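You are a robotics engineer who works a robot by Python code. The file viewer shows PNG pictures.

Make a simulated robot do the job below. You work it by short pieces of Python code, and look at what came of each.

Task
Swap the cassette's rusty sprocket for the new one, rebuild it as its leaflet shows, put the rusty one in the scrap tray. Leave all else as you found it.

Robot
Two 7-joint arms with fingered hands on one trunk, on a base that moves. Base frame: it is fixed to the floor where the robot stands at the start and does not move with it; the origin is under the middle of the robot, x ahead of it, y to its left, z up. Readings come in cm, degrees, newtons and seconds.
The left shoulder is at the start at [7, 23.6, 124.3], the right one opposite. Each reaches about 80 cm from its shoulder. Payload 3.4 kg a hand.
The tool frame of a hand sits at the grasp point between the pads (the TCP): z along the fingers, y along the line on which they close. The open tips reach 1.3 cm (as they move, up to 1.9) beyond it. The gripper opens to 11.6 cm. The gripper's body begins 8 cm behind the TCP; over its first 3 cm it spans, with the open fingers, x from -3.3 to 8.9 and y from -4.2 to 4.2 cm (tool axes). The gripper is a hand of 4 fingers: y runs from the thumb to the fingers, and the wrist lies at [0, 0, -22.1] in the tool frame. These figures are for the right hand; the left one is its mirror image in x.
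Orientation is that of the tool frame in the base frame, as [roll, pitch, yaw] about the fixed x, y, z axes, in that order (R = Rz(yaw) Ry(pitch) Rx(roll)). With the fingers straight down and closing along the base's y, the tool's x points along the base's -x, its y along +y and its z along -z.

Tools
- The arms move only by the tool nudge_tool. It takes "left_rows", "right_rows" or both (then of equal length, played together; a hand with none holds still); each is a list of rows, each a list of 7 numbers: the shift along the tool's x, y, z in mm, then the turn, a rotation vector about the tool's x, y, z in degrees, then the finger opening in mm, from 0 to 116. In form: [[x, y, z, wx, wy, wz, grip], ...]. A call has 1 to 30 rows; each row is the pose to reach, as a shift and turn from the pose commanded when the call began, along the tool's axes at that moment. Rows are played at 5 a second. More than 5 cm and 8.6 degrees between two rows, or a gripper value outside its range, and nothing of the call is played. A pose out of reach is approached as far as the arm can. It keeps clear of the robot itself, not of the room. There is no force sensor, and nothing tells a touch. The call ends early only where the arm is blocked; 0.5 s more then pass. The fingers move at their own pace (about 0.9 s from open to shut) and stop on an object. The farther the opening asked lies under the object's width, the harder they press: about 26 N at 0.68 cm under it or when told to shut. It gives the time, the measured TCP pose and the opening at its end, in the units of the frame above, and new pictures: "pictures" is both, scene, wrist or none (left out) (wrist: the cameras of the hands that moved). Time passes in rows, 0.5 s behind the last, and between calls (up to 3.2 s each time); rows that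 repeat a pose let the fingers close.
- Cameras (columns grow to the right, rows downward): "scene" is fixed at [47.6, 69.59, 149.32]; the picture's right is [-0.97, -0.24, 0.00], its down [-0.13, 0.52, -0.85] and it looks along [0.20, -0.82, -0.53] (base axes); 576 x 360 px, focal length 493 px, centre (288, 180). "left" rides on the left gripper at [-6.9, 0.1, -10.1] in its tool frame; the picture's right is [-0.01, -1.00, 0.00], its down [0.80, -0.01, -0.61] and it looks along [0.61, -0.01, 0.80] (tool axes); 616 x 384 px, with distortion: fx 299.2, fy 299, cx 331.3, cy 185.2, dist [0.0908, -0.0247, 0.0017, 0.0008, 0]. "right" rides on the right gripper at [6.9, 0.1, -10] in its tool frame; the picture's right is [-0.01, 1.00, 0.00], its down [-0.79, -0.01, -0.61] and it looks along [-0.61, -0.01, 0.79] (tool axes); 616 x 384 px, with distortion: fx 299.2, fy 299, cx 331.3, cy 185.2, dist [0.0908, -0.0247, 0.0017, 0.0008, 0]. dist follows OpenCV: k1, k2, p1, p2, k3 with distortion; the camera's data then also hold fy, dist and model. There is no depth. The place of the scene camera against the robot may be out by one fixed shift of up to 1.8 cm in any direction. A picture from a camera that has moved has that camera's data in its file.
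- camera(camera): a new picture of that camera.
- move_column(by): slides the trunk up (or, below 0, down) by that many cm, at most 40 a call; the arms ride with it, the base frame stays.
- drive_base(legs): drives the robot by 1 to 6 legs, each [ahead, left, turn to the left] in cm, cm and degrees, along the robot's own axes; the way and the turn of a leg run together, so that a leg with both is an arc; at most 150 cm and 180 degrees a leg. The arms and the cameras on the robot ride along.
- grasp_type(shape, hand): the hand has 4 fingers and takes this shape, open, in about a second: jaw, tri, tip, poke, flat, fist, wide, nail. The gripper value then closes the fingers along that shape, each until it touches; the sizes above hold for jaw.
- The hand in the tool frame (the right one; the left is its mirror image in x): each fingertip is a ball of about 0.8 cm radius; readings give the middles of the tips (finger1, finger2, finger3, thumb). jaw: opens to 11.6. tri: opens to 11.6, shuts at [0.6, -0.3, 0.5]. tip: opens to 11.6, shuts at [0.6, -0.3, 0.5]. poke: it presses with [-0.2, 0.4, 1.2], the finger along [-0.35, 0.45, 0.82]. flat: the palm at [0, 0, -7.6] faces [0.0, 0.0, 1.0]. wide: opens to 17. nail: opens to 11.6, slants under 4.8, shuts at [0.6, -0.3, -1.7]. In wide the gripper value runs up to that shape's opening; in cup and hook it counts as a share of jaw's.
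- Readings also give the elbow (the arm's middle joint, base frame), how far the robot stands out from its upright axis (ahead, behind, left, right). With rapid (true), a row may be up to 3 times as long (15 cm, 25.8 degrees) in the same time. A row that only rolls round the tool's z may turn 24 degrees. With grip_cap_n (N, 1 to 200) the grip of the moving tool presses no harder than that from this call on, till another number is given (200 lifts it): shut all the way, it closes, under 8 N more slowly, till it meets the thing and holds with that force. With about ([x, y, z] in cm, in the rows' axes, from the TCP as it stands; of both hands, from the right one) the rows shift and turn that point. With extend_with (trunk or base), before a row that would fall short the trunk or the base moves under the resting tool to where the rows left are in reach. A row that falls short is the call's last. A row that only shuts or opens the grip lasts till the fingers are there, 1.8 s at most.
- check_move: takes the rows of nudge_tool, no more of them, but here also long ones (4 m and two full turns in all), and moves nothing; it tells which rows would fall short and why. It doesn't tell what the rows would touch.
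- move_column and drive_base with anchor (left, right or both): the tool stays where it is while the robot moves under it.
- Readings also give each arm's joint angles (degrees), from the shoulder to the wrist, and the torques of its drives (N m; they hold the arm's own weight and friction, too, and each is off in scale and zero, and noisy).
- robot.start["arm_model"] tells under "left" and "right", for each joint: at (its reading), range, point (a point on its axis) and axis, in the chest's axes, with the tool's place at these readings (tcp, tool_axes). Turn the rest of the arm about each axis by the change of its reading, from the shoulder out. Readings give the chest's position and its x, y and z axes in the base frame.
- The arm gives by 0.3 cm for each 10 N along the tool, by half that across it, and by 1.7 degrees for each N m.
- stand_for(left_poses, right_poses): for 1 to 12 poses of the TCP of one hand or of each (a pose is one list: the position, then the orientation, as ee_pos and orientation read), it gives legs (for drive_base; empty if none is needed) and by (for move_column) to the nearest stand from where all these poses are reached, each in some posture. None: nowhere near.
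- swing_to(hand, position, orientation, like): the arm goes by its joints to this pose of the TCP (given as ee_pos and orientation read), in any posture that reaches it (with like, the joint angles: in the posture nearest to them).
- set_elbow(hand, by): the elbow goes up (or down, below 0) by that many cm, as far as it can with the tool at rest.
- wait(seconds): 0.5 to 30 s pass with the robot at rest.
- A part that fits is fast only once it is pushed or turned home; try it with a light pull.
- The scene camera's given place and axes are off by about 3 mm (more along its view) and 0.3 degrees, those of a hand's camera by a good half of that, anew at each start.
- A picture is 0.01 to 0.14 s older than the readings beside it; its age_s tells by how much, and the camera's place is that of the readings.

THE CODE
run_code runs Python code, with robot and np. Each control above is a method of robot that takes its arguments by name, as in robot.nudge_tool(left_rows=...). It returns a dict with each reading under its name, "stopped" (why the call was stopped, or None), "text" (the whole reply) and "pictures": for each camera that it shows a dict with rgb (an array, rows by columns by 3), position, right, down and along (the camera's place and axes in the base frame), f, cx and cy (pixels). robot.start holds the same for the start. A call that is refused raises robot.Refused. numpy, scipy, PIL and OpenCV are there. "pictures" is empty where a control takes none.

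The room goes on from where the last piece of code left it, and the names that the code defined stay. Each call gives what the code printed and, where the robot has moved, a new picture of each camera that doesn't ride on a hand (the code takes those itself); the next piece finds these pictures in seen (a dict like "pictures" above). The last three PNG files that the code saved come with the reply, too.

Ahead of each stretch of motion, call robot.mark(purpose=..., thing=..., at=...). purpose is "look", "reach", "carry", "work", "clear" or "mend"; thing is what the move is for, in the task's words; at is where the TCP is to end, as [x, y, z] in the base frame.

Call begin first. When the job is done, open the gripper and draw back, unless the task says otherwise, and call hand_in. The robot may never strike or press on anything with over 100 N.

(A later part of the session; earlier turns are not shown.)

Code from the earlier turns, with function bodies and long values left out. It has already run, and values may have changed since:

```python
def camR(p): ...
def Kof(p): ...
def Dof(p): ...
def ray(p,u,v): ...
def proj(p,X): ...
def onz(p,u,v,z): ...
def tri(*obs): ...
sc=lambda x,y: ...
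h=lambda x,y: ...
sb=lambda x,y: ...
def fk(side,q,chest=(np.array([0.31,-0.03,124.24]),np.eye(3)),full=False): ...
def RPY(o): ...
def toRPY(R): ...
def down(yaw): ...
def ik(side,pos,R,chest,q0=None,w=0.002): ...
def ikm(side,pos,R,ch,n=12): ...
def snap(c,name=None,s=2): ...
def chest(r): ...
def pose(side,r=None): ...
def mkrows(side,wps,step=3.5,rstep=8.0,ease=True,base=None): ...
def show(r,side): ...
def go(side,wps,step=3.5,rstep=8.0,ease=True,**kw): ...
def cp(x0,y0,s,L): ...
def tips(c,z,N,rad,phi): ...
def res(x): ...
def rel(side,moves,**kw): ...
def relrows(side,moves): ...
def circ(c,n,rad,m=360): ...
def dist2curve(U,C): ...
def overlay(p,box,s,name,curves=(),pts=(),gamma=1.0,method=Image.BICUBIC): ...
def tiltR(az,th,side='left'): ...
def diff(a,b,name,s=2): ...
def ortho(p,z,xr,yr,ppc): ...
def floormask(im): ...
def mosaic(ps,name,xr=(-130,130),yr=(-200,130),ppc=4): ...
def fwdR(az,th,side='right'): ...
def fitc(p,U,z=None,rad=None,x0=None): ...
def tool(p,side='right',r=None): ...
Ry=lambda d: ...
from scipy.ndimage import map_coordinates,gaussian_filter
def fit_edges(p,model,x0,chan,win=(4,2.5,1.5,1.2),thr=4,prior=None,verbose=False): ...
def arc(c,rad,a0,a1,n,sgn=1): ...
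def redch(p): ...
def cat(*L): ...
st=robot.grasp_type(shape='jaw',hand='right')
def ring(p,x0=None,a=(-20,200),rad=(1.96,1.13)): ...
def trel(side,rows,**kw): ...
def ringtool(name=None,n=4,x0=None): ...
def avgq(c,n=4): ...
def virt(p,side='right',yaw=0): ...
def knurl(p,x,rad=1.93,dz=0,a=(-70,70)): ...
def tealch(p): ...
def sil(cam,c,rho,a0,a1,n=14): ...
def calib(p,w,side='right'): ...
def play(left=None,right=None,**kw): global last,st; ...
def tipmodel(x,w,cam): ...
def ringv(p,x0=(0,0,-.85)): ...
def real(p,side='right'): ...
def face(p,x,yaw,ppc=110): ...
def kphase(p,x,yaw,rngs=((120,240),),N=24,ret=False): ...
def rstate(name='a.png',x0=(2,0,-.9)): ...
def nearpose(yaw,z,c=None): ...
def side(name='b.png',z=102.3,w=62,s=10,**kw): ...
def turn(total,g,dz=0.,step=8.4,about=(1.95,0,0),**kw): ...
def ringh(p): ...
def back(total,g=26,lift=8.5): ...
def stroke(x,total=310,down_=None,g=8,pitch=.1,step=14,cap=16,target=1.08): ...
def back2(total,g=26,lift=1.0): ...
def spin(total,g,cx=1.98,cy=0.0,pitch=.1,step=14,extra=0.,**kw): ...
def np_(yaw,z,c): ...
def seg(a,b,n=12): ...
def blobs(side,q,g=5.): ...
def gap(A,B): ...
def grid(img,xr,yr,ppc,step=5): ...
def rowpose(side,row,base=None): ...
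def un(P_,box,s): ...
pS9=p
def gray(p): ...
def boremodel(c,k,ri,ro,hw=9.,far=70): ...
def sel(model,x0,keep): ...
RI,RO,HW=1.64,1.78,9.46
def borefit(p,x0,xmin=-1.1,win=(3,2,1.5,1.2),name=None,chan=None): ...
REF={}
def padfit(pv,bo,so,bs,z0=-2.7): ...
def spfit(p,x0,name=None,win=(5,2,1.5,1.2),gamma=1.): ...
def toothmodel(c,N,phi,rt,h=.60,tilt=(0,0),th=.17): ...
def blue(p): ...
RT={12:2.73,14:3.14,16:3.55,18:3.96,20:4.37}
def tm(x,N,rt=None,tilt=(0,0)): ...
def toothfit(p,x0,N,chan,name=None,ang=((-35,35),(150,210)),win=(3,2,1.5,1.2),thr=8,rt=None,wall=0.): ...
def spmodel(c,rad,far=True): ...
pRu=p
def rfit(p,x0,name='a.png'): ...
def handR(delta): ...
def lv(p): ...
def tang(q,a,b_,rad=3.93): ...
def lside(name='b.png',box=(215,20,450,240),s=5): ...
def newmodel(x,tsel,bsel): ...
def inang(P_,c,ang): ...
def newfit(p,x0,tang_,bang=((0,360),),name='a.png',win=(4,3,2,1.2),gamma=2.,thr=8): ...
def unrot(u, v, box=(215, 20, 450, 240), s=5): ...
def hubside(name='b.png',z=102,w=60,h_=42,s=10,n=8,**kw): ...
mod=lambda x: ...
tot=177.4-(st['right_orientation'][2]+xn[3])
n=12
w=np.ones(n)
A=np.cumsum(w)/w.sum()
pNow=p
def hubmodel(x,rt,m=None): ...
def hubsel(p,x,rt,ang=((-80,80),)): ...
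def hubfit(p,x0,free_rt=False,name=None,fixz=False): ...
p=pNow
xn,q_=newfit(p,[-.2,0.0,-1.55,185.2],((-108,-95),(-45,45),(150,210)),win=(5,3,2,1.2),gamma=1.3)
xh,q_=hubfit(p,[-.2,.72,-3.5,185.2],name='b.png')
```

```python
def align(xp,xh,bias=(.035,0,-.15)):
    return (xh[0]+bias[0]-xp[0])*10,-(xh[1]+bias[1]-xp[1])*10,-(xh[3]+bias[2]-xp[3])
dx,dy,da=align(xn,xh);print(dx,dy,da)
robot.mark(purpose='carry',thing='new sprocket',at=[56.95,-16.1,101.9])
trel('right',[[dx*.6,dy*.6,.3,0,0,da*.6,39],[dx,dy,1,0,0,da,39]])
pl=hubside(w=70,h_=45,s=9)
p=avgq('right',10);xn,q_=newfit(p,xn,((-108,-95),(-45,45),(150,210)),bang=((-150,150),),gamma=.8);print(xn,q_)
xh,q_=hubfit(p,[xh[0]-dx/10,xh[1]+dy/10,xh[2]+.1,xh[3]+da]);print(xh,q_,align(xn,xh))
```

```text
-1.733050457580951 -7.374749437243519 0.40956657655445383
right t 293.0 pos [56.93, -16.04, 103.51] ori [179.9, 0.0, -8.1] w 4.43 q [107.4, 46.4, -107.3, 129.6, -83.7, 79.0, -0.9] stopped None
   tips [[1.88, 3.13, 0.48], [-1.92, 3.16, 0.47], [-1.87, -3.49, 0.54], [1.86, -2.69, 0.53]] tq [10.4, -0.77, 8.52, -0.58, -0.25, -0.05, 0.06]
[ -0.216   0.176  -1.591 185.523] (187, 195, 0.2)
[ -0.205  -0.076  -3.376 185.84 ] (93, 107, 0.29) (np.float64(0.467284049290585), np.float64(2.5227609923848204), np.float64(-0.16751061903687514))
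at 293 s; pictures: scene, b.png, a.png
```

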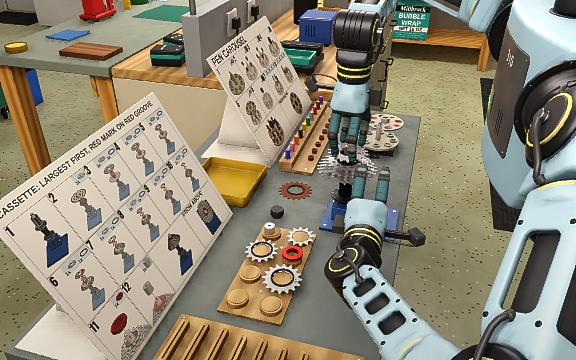

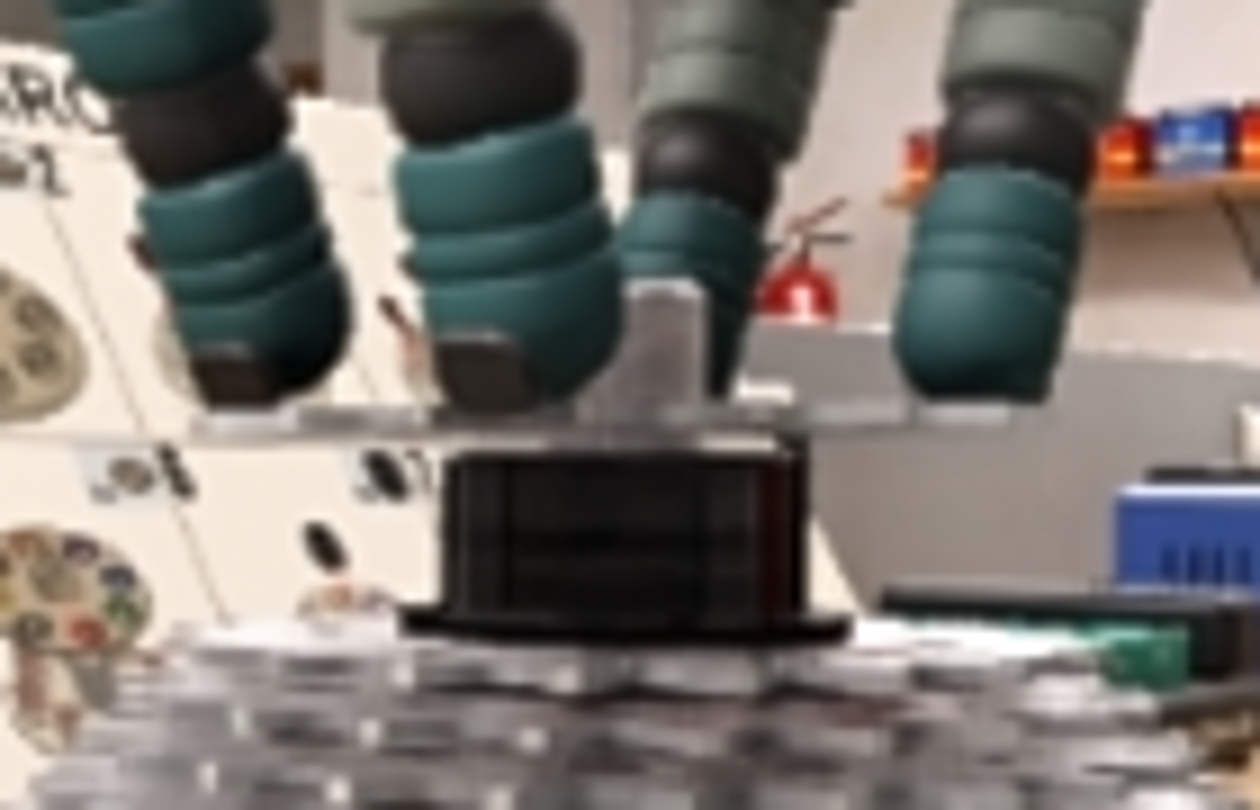

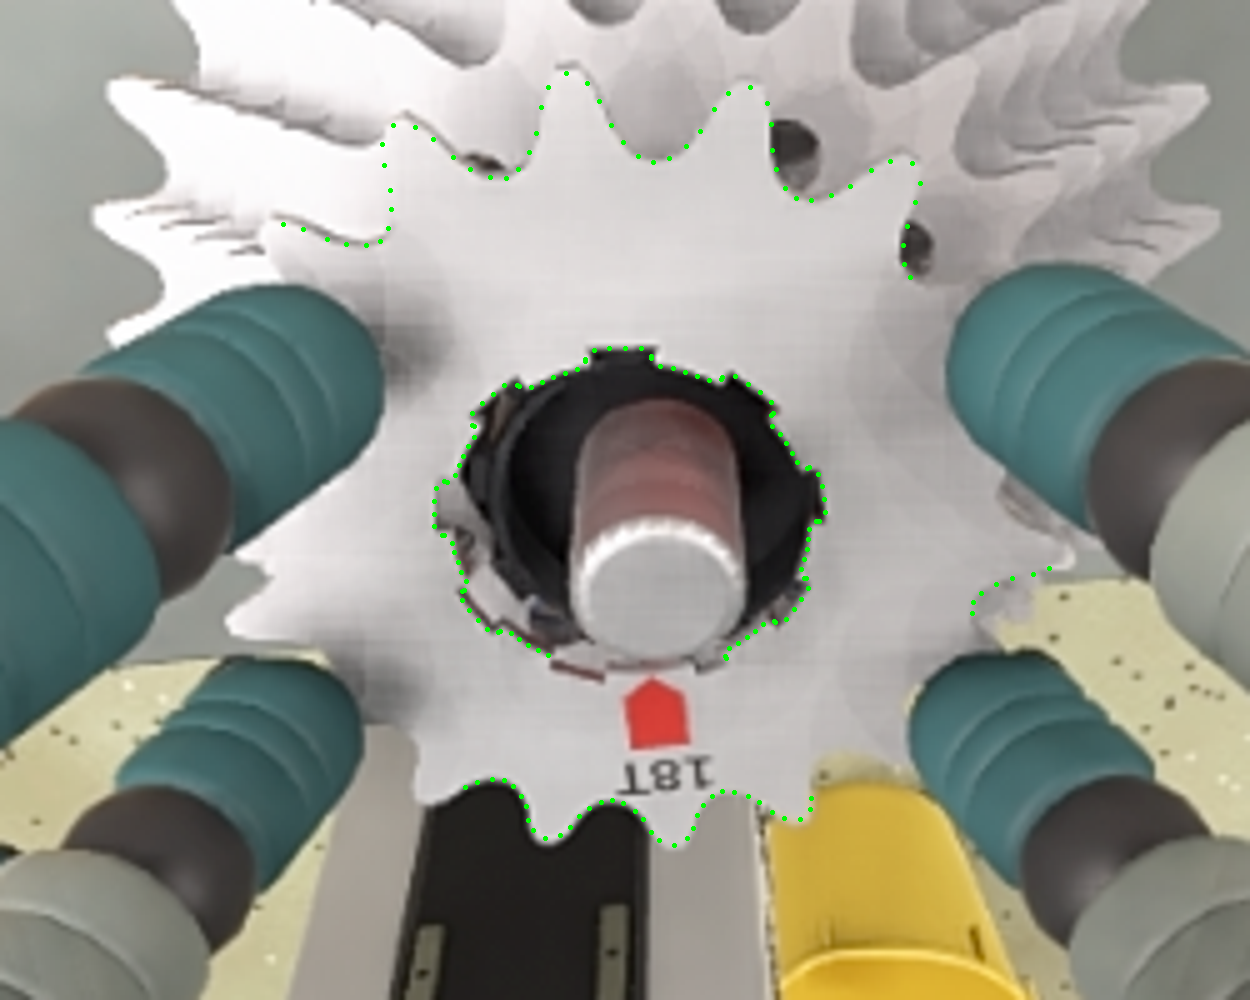

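```python
dx,dy,da=align(xn,xh)
trel('right',[[dx,dy,.3,0,0,da,39],[dx,dy,2,0,0,da,39],[dx,dy,4.5,0,0,da,39]])
def check18(xn,xh):
    pl=hubside(w=70,h_=45,s=9)
    p=avgq('right',10);xn,q_=newfit(p,xn,((-108,-95),(-45,45),(150,210)),bang=((-140,140),),gamma=.8);print(xn,q_)
    xh,q_=hubfit(p,xh);print(xh,q_,np.round(align(xn,xh),2),'over seat',round(xn[2]-xh[2],2));return p,xn,xh
p,xn,xh=check18(xn,[xh[0]-dx/10,xh[1]+dy/10,xh[2]+.35,xh[3]+da])
```

```text
right t 294.2 pos [56.9, -16.34, 103.24] ori [-180.0, 0.0, -8.1] w 3.88 q [107.1, 47.1, -107.5, 129.7, -84.2, 78.8, -1.5] stopped None
   tips [[1.85, 2.86, 0.46], [-1.86, 2.16, 0.3], [-1.85, -2.59, 0.37], [1.91, -2.69, 0.4]] tq [7.73, -1.03, 5.74, -0.56, -0.31, -0.05, 0.08]
[ -0.334   0.32   -2.069 183.625] (50, 188, 0.39)
[ -0.267   0.26   -3.127 185.816] (92, 107, 0.25) [ 1.02  0.6  -2.04] over seat 1.06
at 295 s; pictures: scene, b.png, a.png
```

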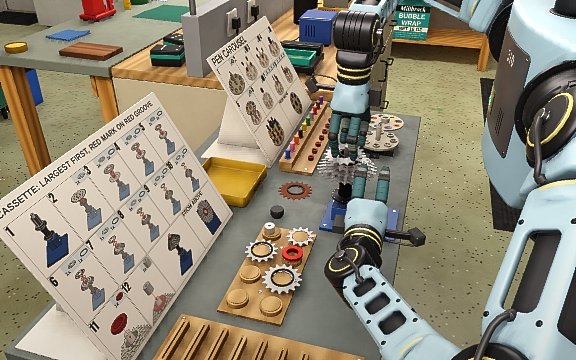

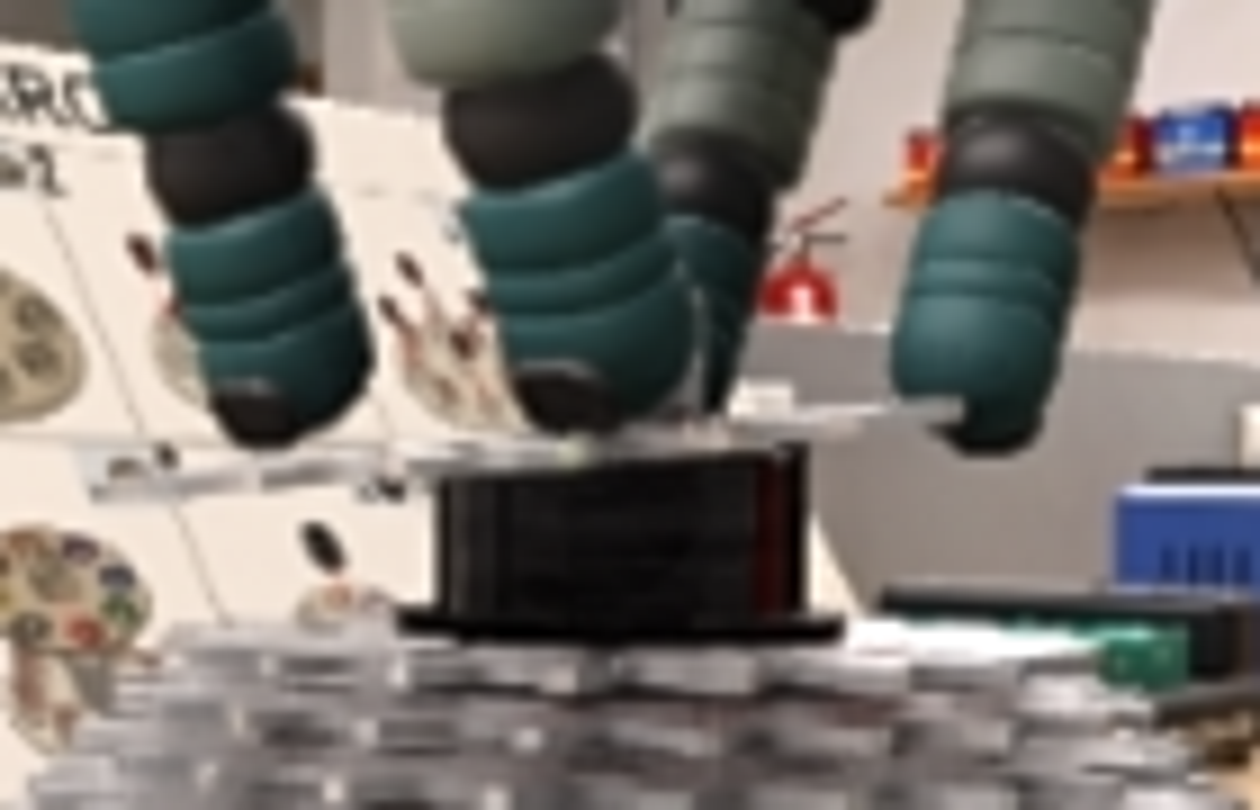

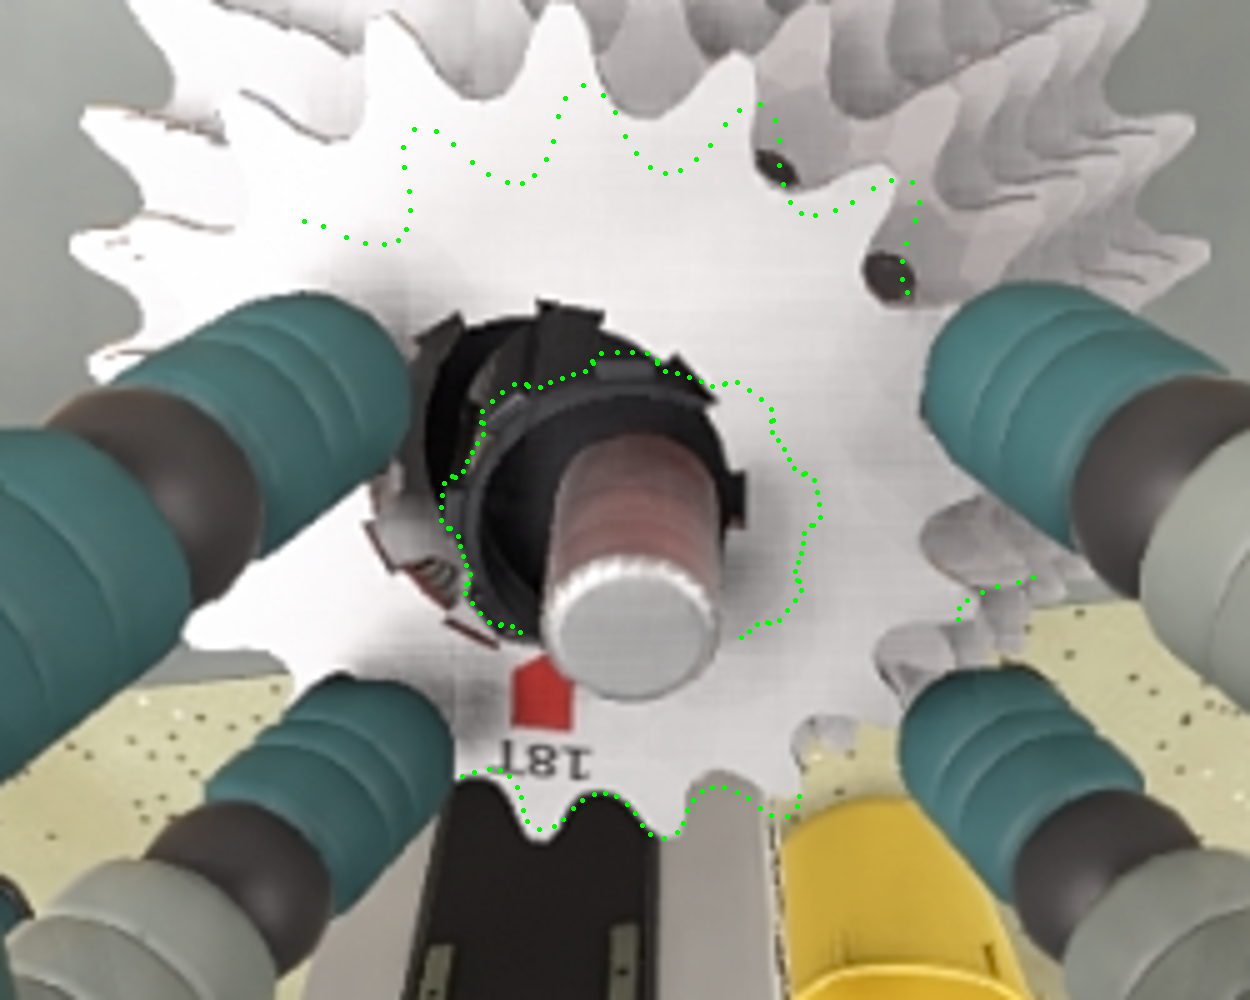

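```python
def tilted(PN,c,t):
    P_,N=PN;P_=P_.copy();P_[:,2]+=(P_[:,0]-c[0])*t[0]+(P_[:,1]-c[1])*t[1];return P_,N
def newfitT(p,x0,tang_,bang,name='a.png',win=(6,4,2.5,1.5),gamma=1.5,thr=6):
    pv=virt(p);ts=inang(tm([*x0[:3],x0[3]+10],18)[0],x0,tang_);bs=inang(boremodel(np.array(x0[:3]),x0[3],RI,RO,HW)[0],x0,bang)
    mod=lambda x:tilted(newmodel(x,ts,bs),x,x[4:6])
    x,q_=fit_edges(pv,mod,x0,blue(p),win=win,thr=thr,prior=lambda x:(x[4:6]-np.array(x0[4:6]))*10)
    if name:
        u,v=proj(pv,x[:3])[0].astype(int);overlay(pv,(u-125,v-105,u+125,v+95),5,name,pts=[mod(x)[0]],gamma=gamma)
    return x,q_
pv=virt(p);u,v=proj(pv,xn[:3])[0].astype(int)
c0=onz(pv,u-125+555/5,v-105+478/5,-1.68);print(c0)
xT,q_=newfitT(p,[*c0,177,-.05,-.08],((-50,10),(-115,-85),(165,215),(90,110)),((-100,170),));print(xT,q_,xh)
```

```text
[ 0.407  0.947 -1.68 ]
[  0.237   1.033  -1.718 175.093  -0.066  -0.08 ] (158, 186, 0.19) [ -0.267   0.26   -3.127 185.816]
at 295 s; pictures: a.png
```

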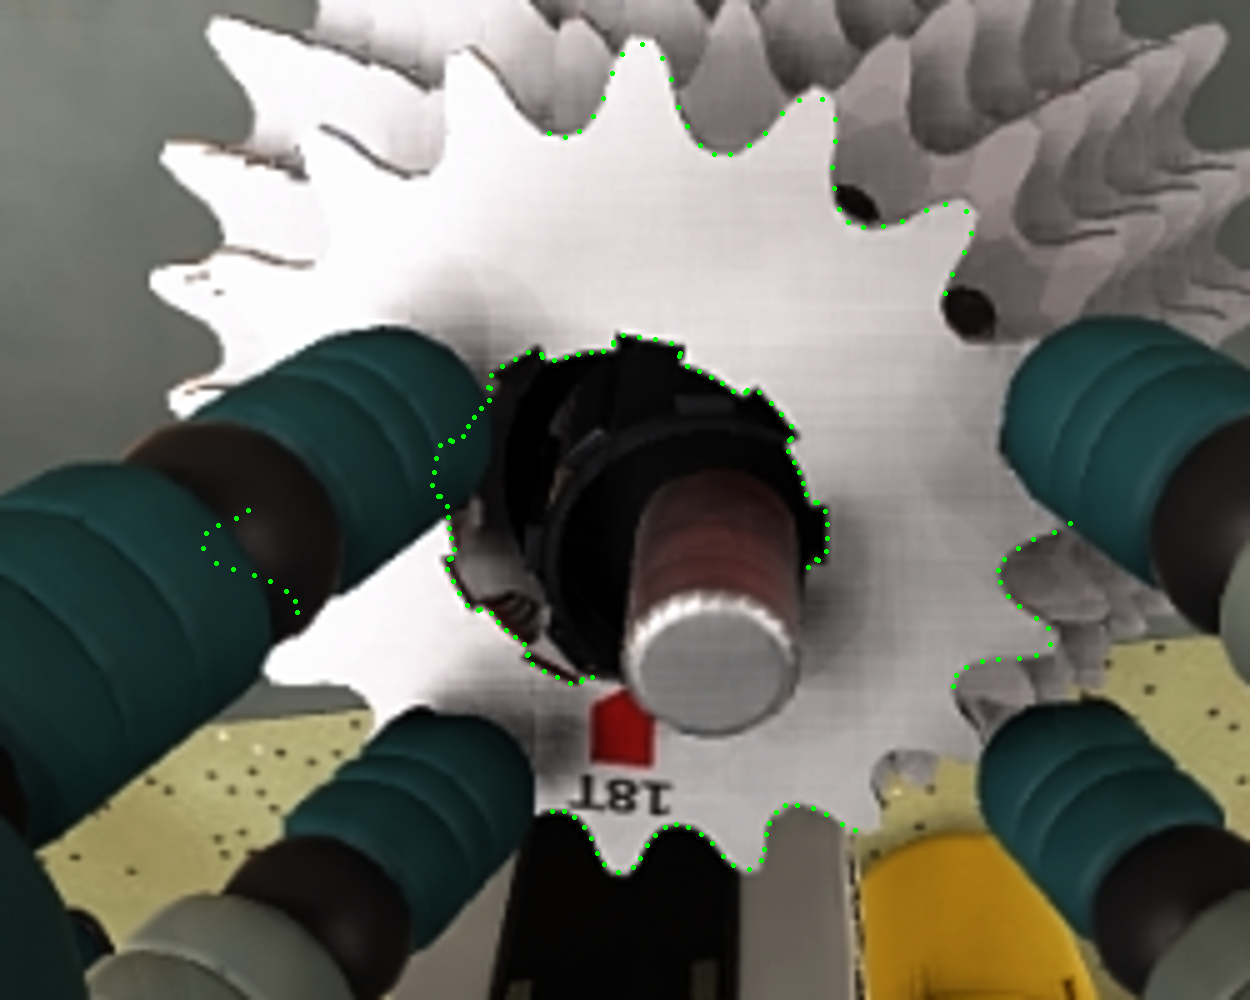

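```python
robot.mark(purpose='mend',thing='new sprocket',at=[57.4,-15.3,103.0])
rows=[[.7,-2,-1.5,0,0,0,43],[1.5,-4.5,-1.5,0,0,0,48],[2.3,-7,-1.5,0,0,0,53],[3,-9,-1.2,0,0,0,57],[3.3,-10.3,-.5,0,0,0,60],[3.3,-10.3,1.8,0,0,0,60]]
trel('right',rows)
pl=hubside(w=70,h_=45,s=9)
p=avgq('right',10);xT,q_=newfitT(p,[-.1,0,-1.4,175,0,0],((-45,30),(-110,-88),(155,205),(88,110)),((-100,170),));print(xT,q_)
xh,q_=hubfit(p,[-.6,-.77,-2.95,185.8]);print(xh,q_)
```

```text
right t 296.6 pos [57.35, -15.28, 103.04] ori [179.8, 0.0, -8.2] w 5.97 q [106.3, 44.3, -107.3, 127.8, -84.4, 78.6, -0.6] stopped None
   tips [[1.9, 3.85, 0.51], [-1.86, 3.85, 0.54], [-1.91, -3.8, 0.44], [1.81, -3.76, 0.47]] tq [9.11, -1.61, 6.55, -0.55, -0.15, -0.17, 0.08]
[ -0.123  -0.079  -1.357 176.787  -0.007   0.003] (189, 189, 0.2)
[ -0.626  -0.844  -2.906 185.729] (103, 122, 0.3)
at 297 s; pictures: scene, b.png, a.png
```

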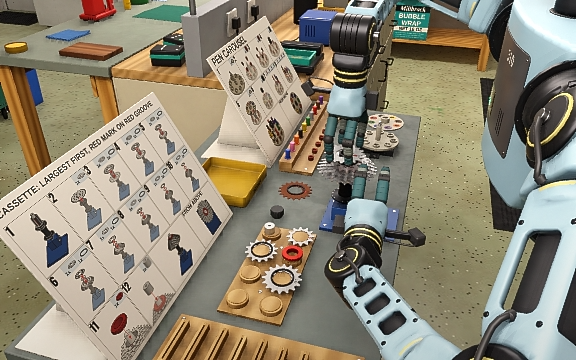

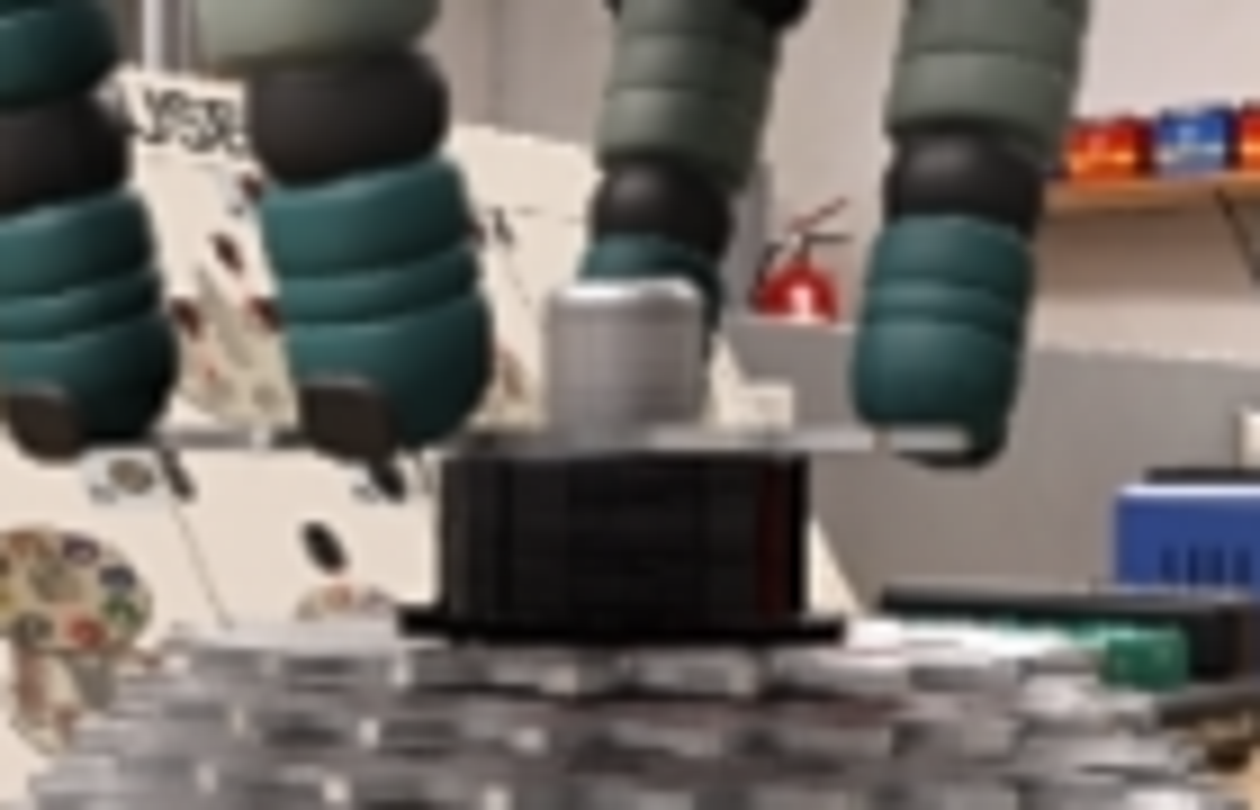

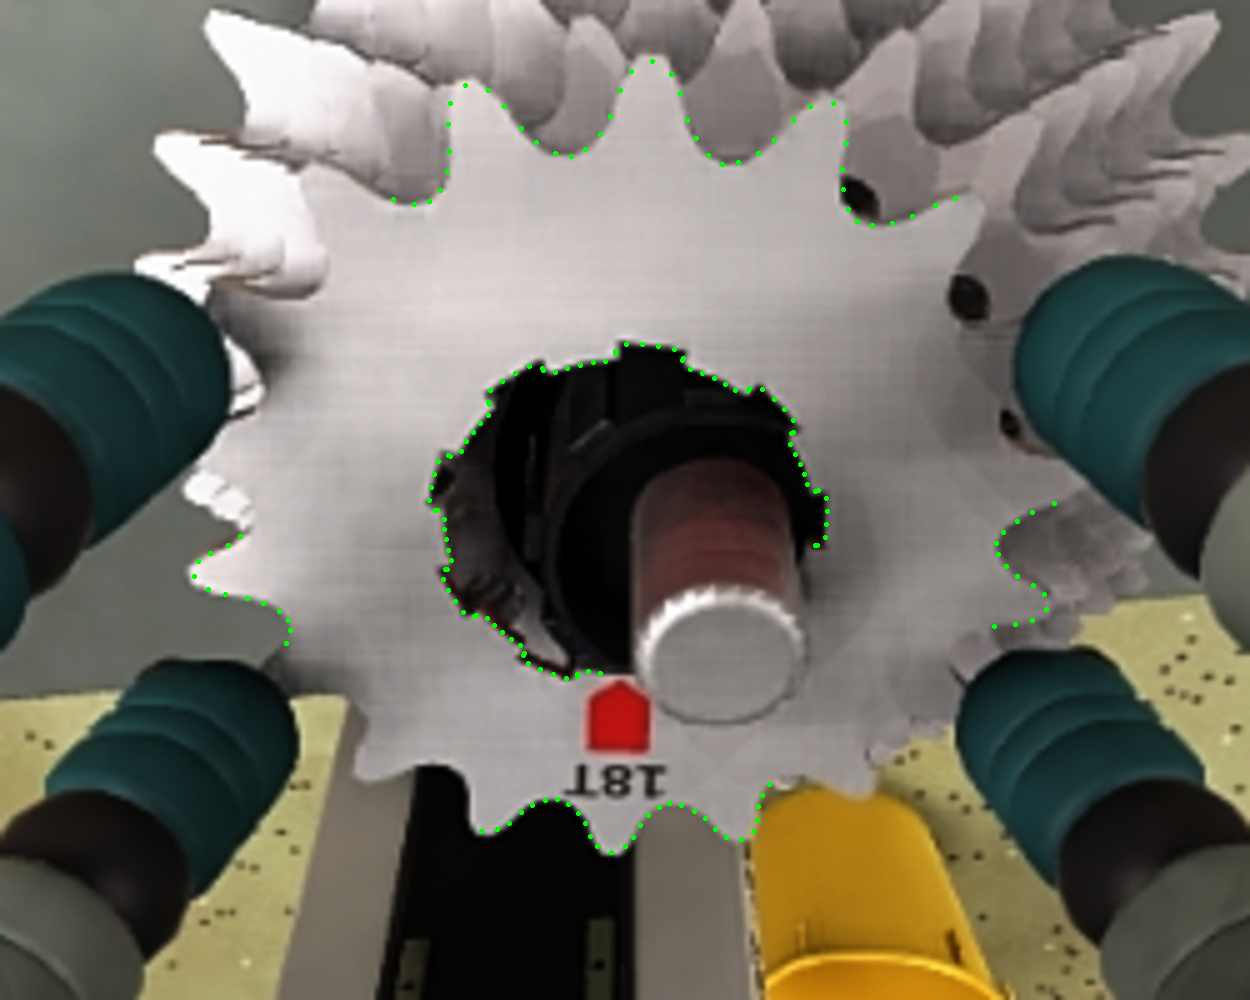

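```python
trel('right',[[0,.7,1.2,0,0,0,60],[0,.7,1.2,0,0,0,42],[0,.7,1.2,0,0,0,42]],grip_cap_n=11)
pl=hubside(w=70,h_=45,s=9)
p=avgq('right',10);xT,q_=newfitT(p,[-.12,0,-1.45,176.8,0,0],((-45,30),(-110,-95),(155,205),(95,110)),((-100,170),));print(xT,q_)
xh,q_=hubfit(p,[-.6,-.77,-2.95,185.8]);print(xh,q_)
```

```text
right t 298.0 pos [57.5, -15.37, 103.05] ori [179.8, 0.1, -8.2] w 5.14 q [106.4, 44.4, -107.2, 127.7, -84.2, 78.7, -0.8] stopped None
   tips [[1.95, 3.42, 0.41], [-1.92, 3.34, 0.39], [-1.9, -3.3, 0.37], [1.78, -3.26, 0.4]] tq [7.29, -1.82, 4.45, 0.0, -0.24, -0.38, 0.06]
[ -0.112  -0.021  -1.438 176.879  -0.007  -0.008] (180, 180, 0.2)
[ -0.612  -0.794  -2.994 185.77 ] (106, 120, 0.28)
at 298 s; pictures: scene, b.png, a.png
```

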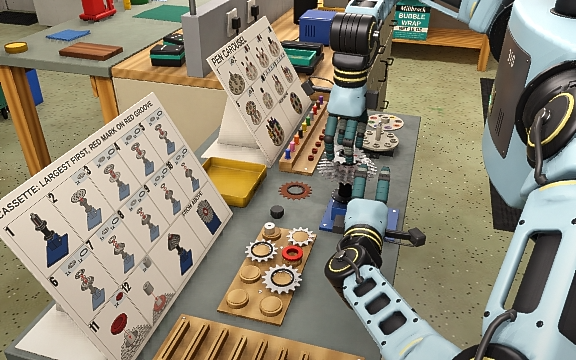

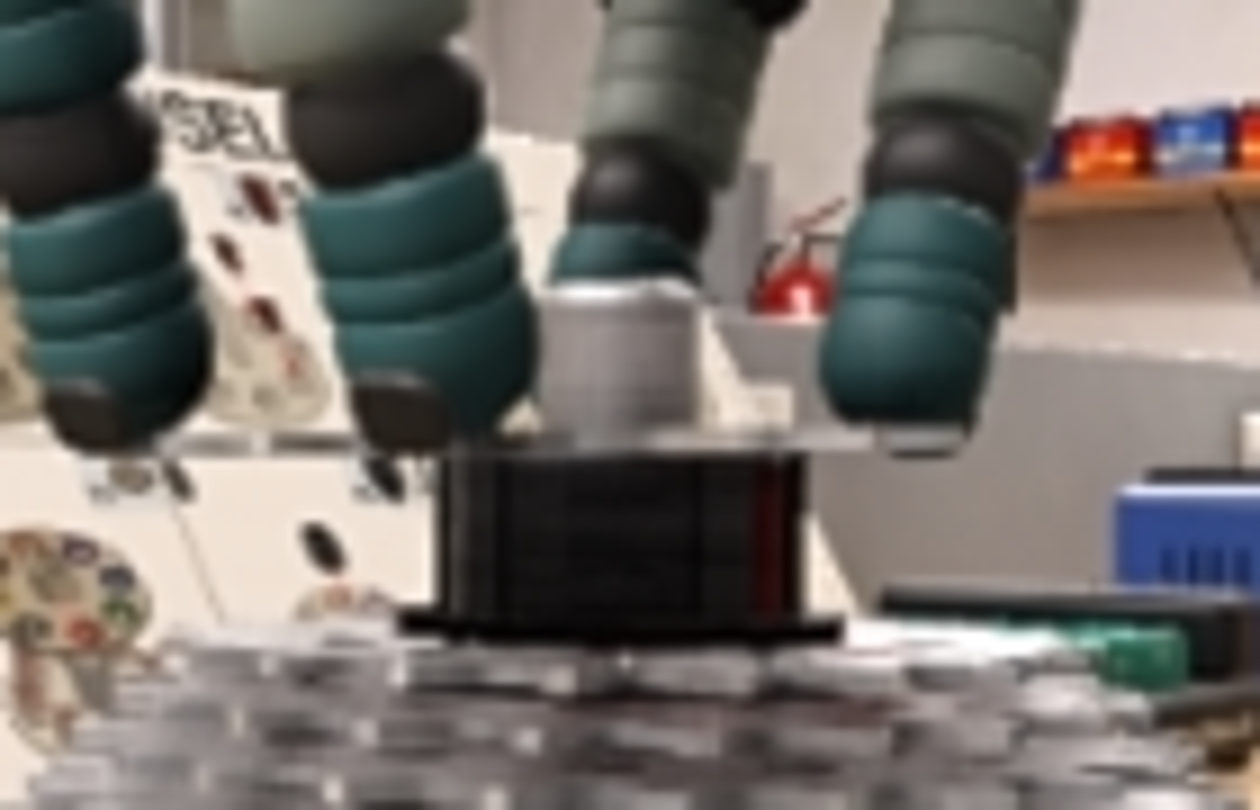

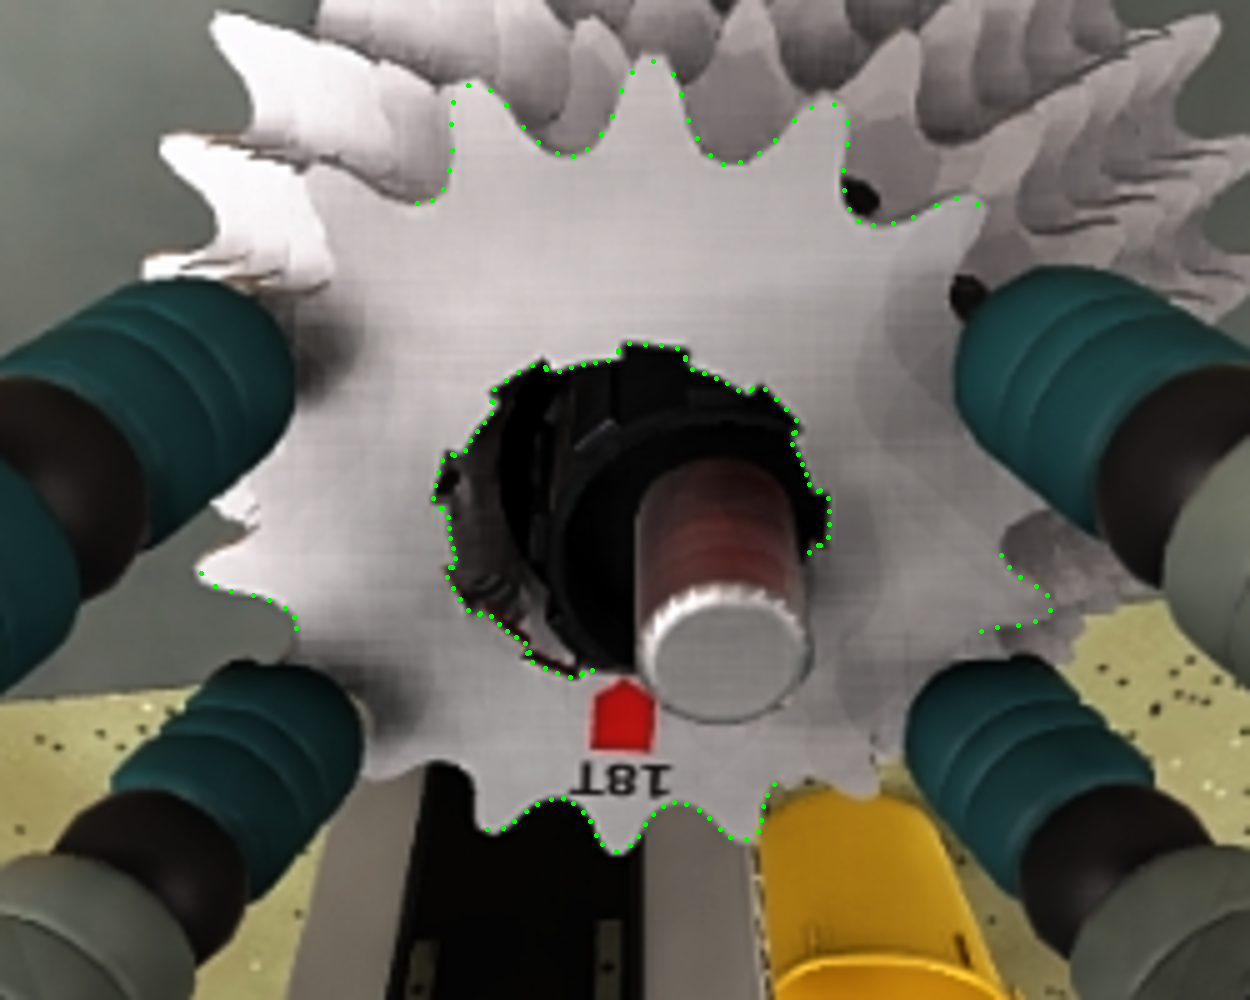

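```python
xn=xT[:4].copy();dx,dy,da=align(xn,xh);print(dx,dy,da)
robot.mark(purpose='carry',thing='new sprocket',at=[56.9,-16.1,101.7])
trel('right',[[0,0,-3,0,0,0,42],[dx*.5,dy*.5,-4.2,0,0,da*.5,42],[dx,dy,-4.2,0,0,da,42]],about=[xn[0],-xn[1],0])
p,xn,xh=check18([-.11,0,-1.48,176.9],[-.14,0,-3.1,177.0])
```

```text
-4.6553704661985185 7.7279853004797285 -8.740541777967536
right t 299.3 pos [56.86, -15.99, 103.12] ori [179.9, -0.2, 0.6] w 5.09 q [106.3, 46.6, -107.0, 130.0, -85.0, 79.1, -9.5] stopped None
   tips [[1.92, 3.23, 0.45], [-1.92, 3.34, 0.39], [-1.94, -3.22, 0.57], [1.88, -3.37, 0.36]] tq [10.81, -1.35, 8.67, -0.65, -0.24, 0.0, 0.13]
[ -0.121   0.029  -1.476 176.881] (181, 190, 0.2)
[ -0.194   0.     -2.985 176.783] (91, 106, 0.29) [-0.38  0.29  0.25] over seat 1.51
at 299 s; pictures: scene, b.png, a.png
```

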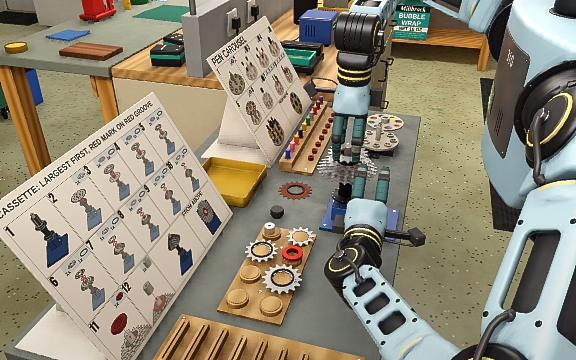

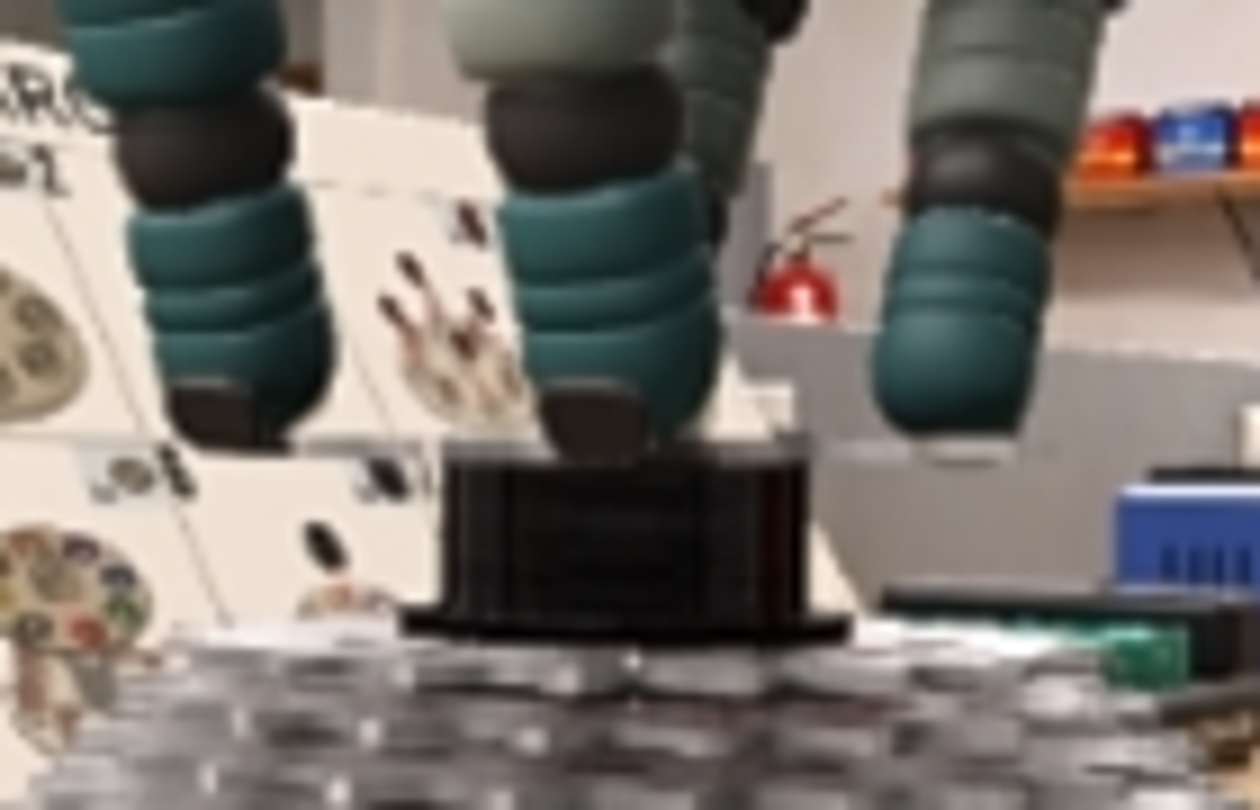

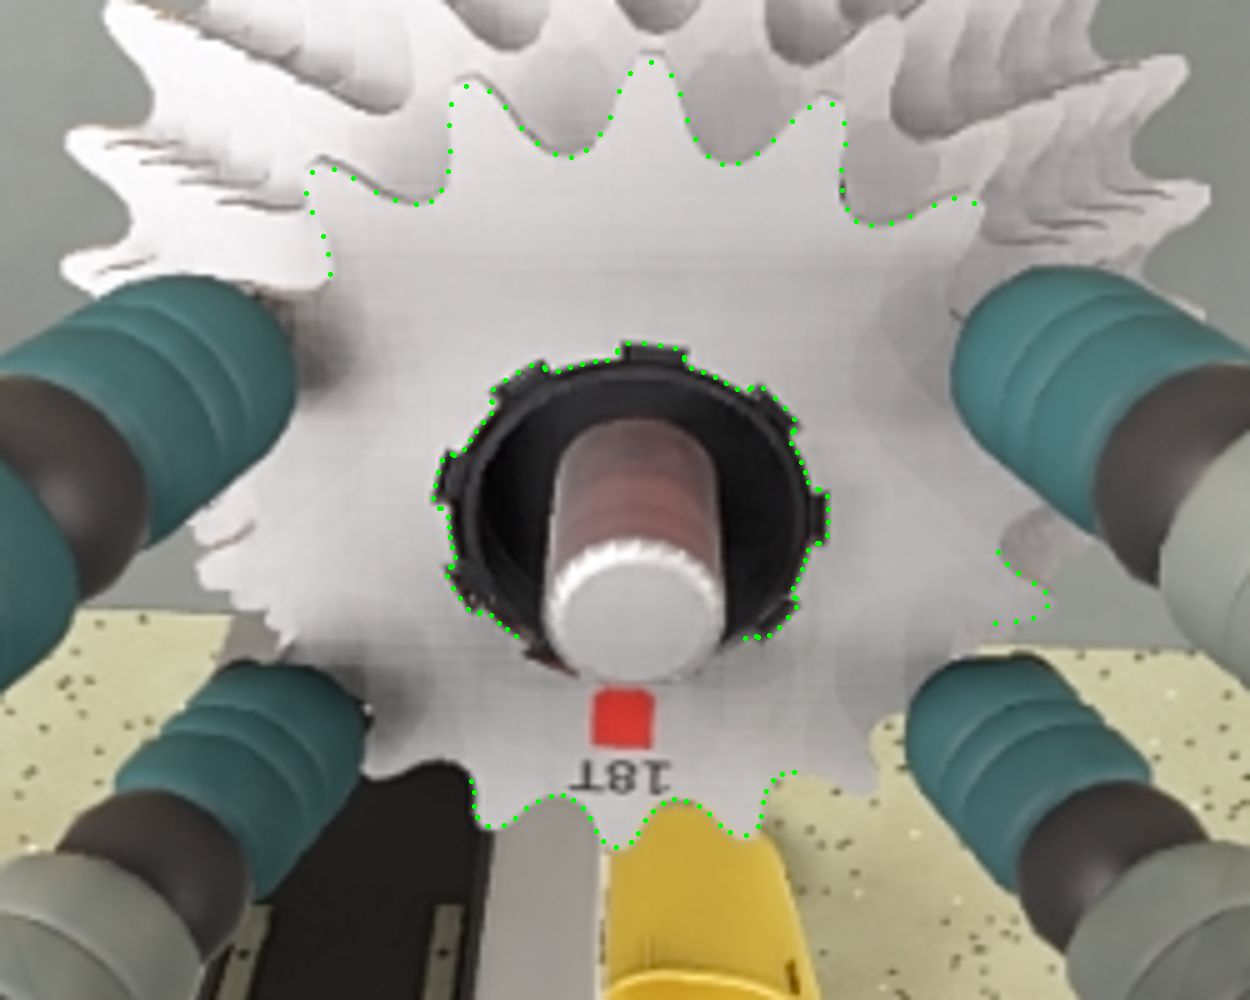

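```python
dx,dy,da=align(xn,xh)
trel('right',[[dx*.7,dy*.7,1.5,0,0,0,42],[dx*.7,dy*.7,4.5,0,0,0,42]])
p,xn,xh=check18(xn,[xh[0],xh[1],xh[2]+.4,xh[3]])
```

```text
right t 300.2 pos [56.85, -16.09, 102.69] ori [179.9, -0.2, 0.6] w 5.09 q [105.8, 46.6, -107.4, 130.1, -85.7, 78.7, -9.1] stopped None
   tips [[1.92, 3.23, 0.45], [-1.92, 3.34, 0.39], [-1.94, -3.22, 0.57], [1.88, -3.37, 0.36]] tq [9.69, -0.43, 8.27, 0.04, -0.22, -0.15, 0.11]
[ -0.107   0.025  -1.451 176.919] (164, 190, 0.22)
[ -0.134   0.012  -2.582 176.835] (92, 108, 0.28) [0.08 0.12 0.23] over seat 1.13
at 300 s; pictures: scene, b.png, a.png
```

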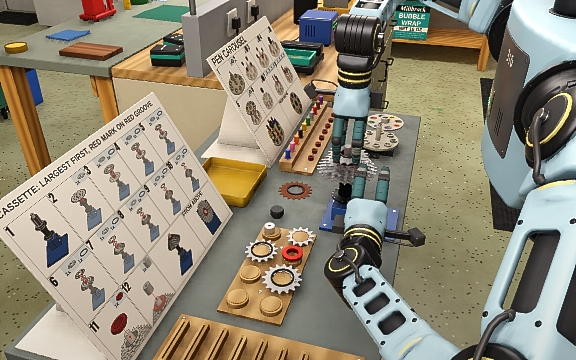

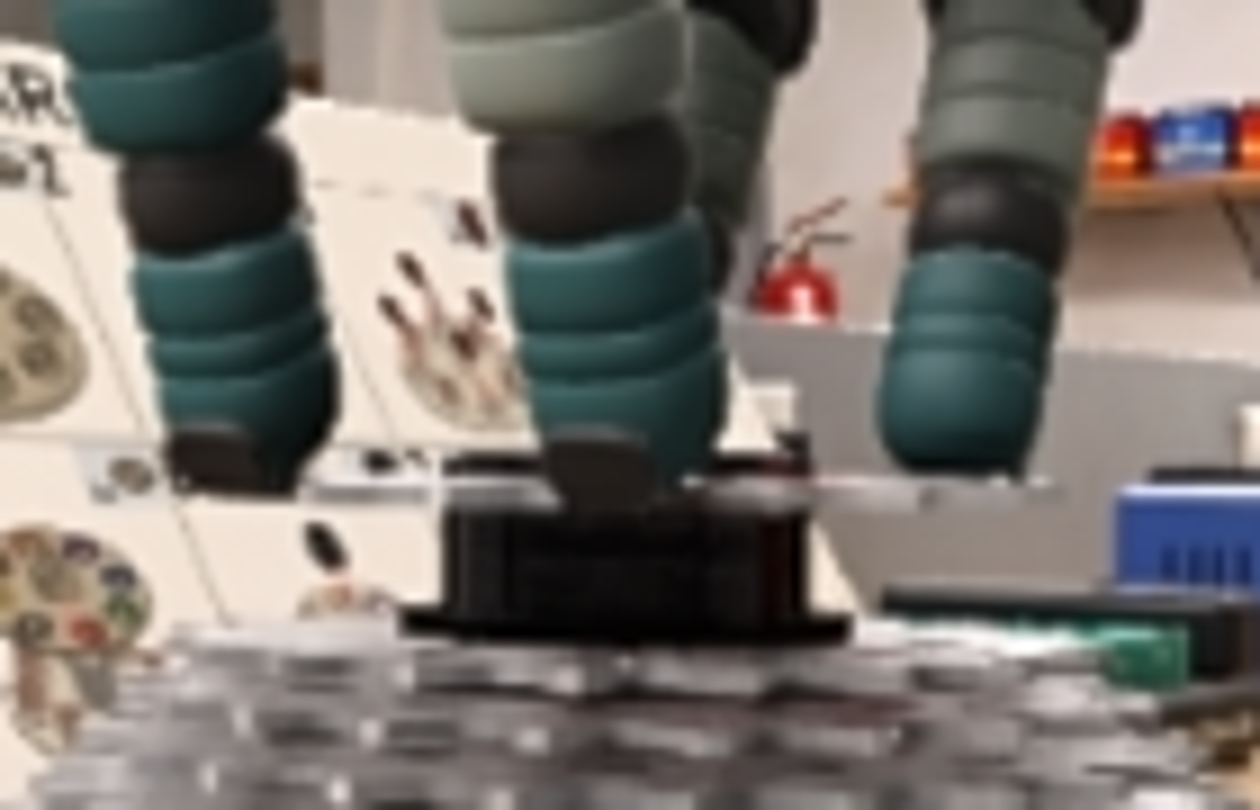

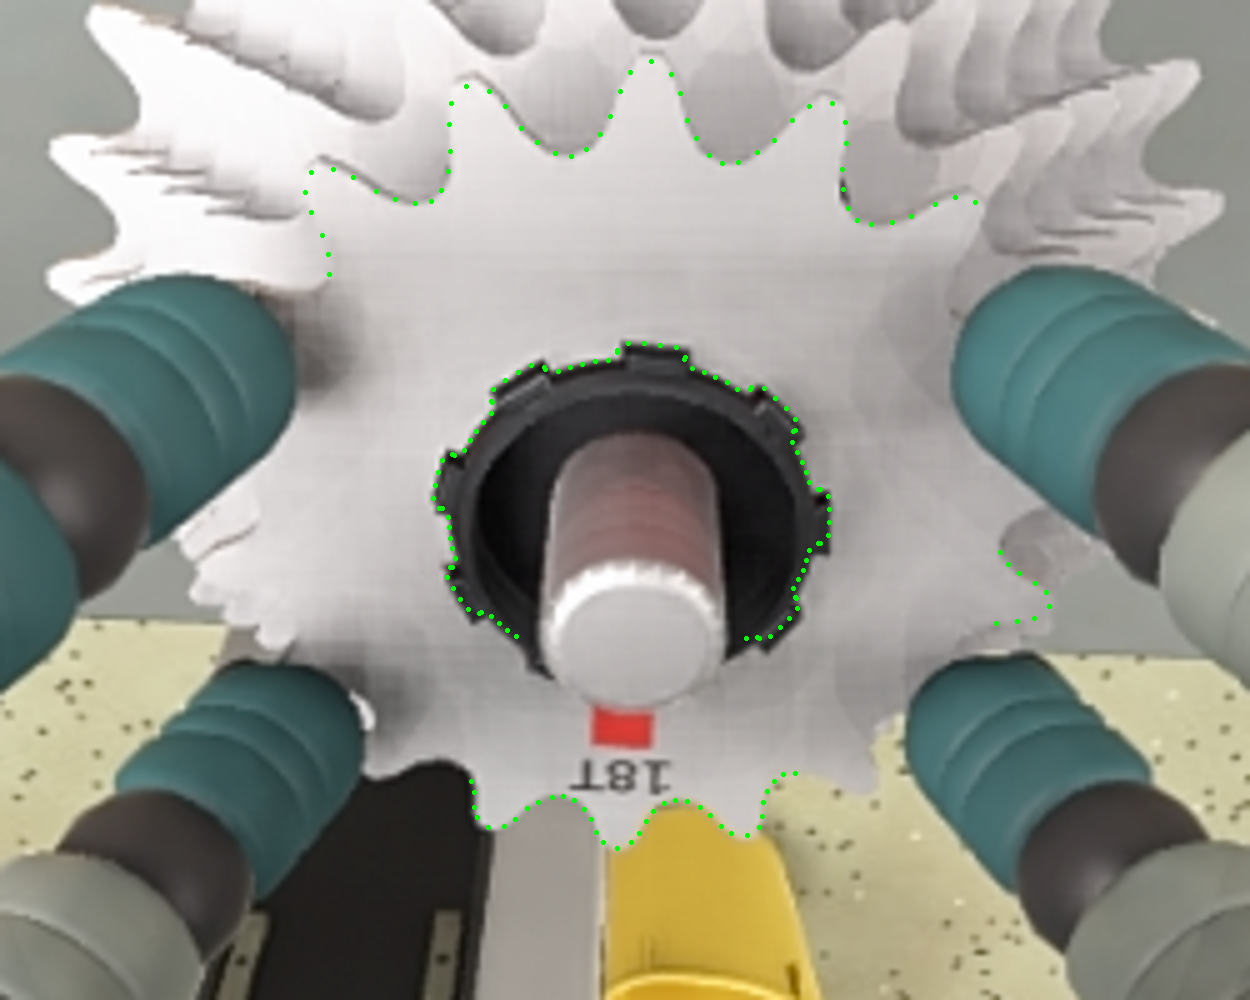

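```python
trel('right',[[0,0,z_,0,0,0,42] for z_ in (3.5,7.5,11,13)])
p,xn,xh=check18(xn,[xh[0],xh[1],xh[2]+1.13,xh[3]])
```

```text
right t 301.2 pos [56.7, -16.09, 101.73] ori [-180.0, -0.4, 0.6] w 5.09 q [105.5, 46.1, -109.5, 130.0, -87.4, 76.9, -8.8] stopped None
   tips [[1.92, 3.23, 0.45], [-1.92, 3.34, 0.39], [-1.94, -3.22, 0.57], [1.88, -3.37, 0.36]] tq [7.91, -0.91, 6.1, 0.11, -0.05, -0.13, -0.02]
[ -0.115   0.021  -1.475 176.906] (150, 190, 0.26)
[ -0.113   0.016  -1.5   176.871] (92, 107, 0.3) [0.36 0.05 0.19] over seat 0.02
at 301 s; pictures: scene, b.png, a.png
```

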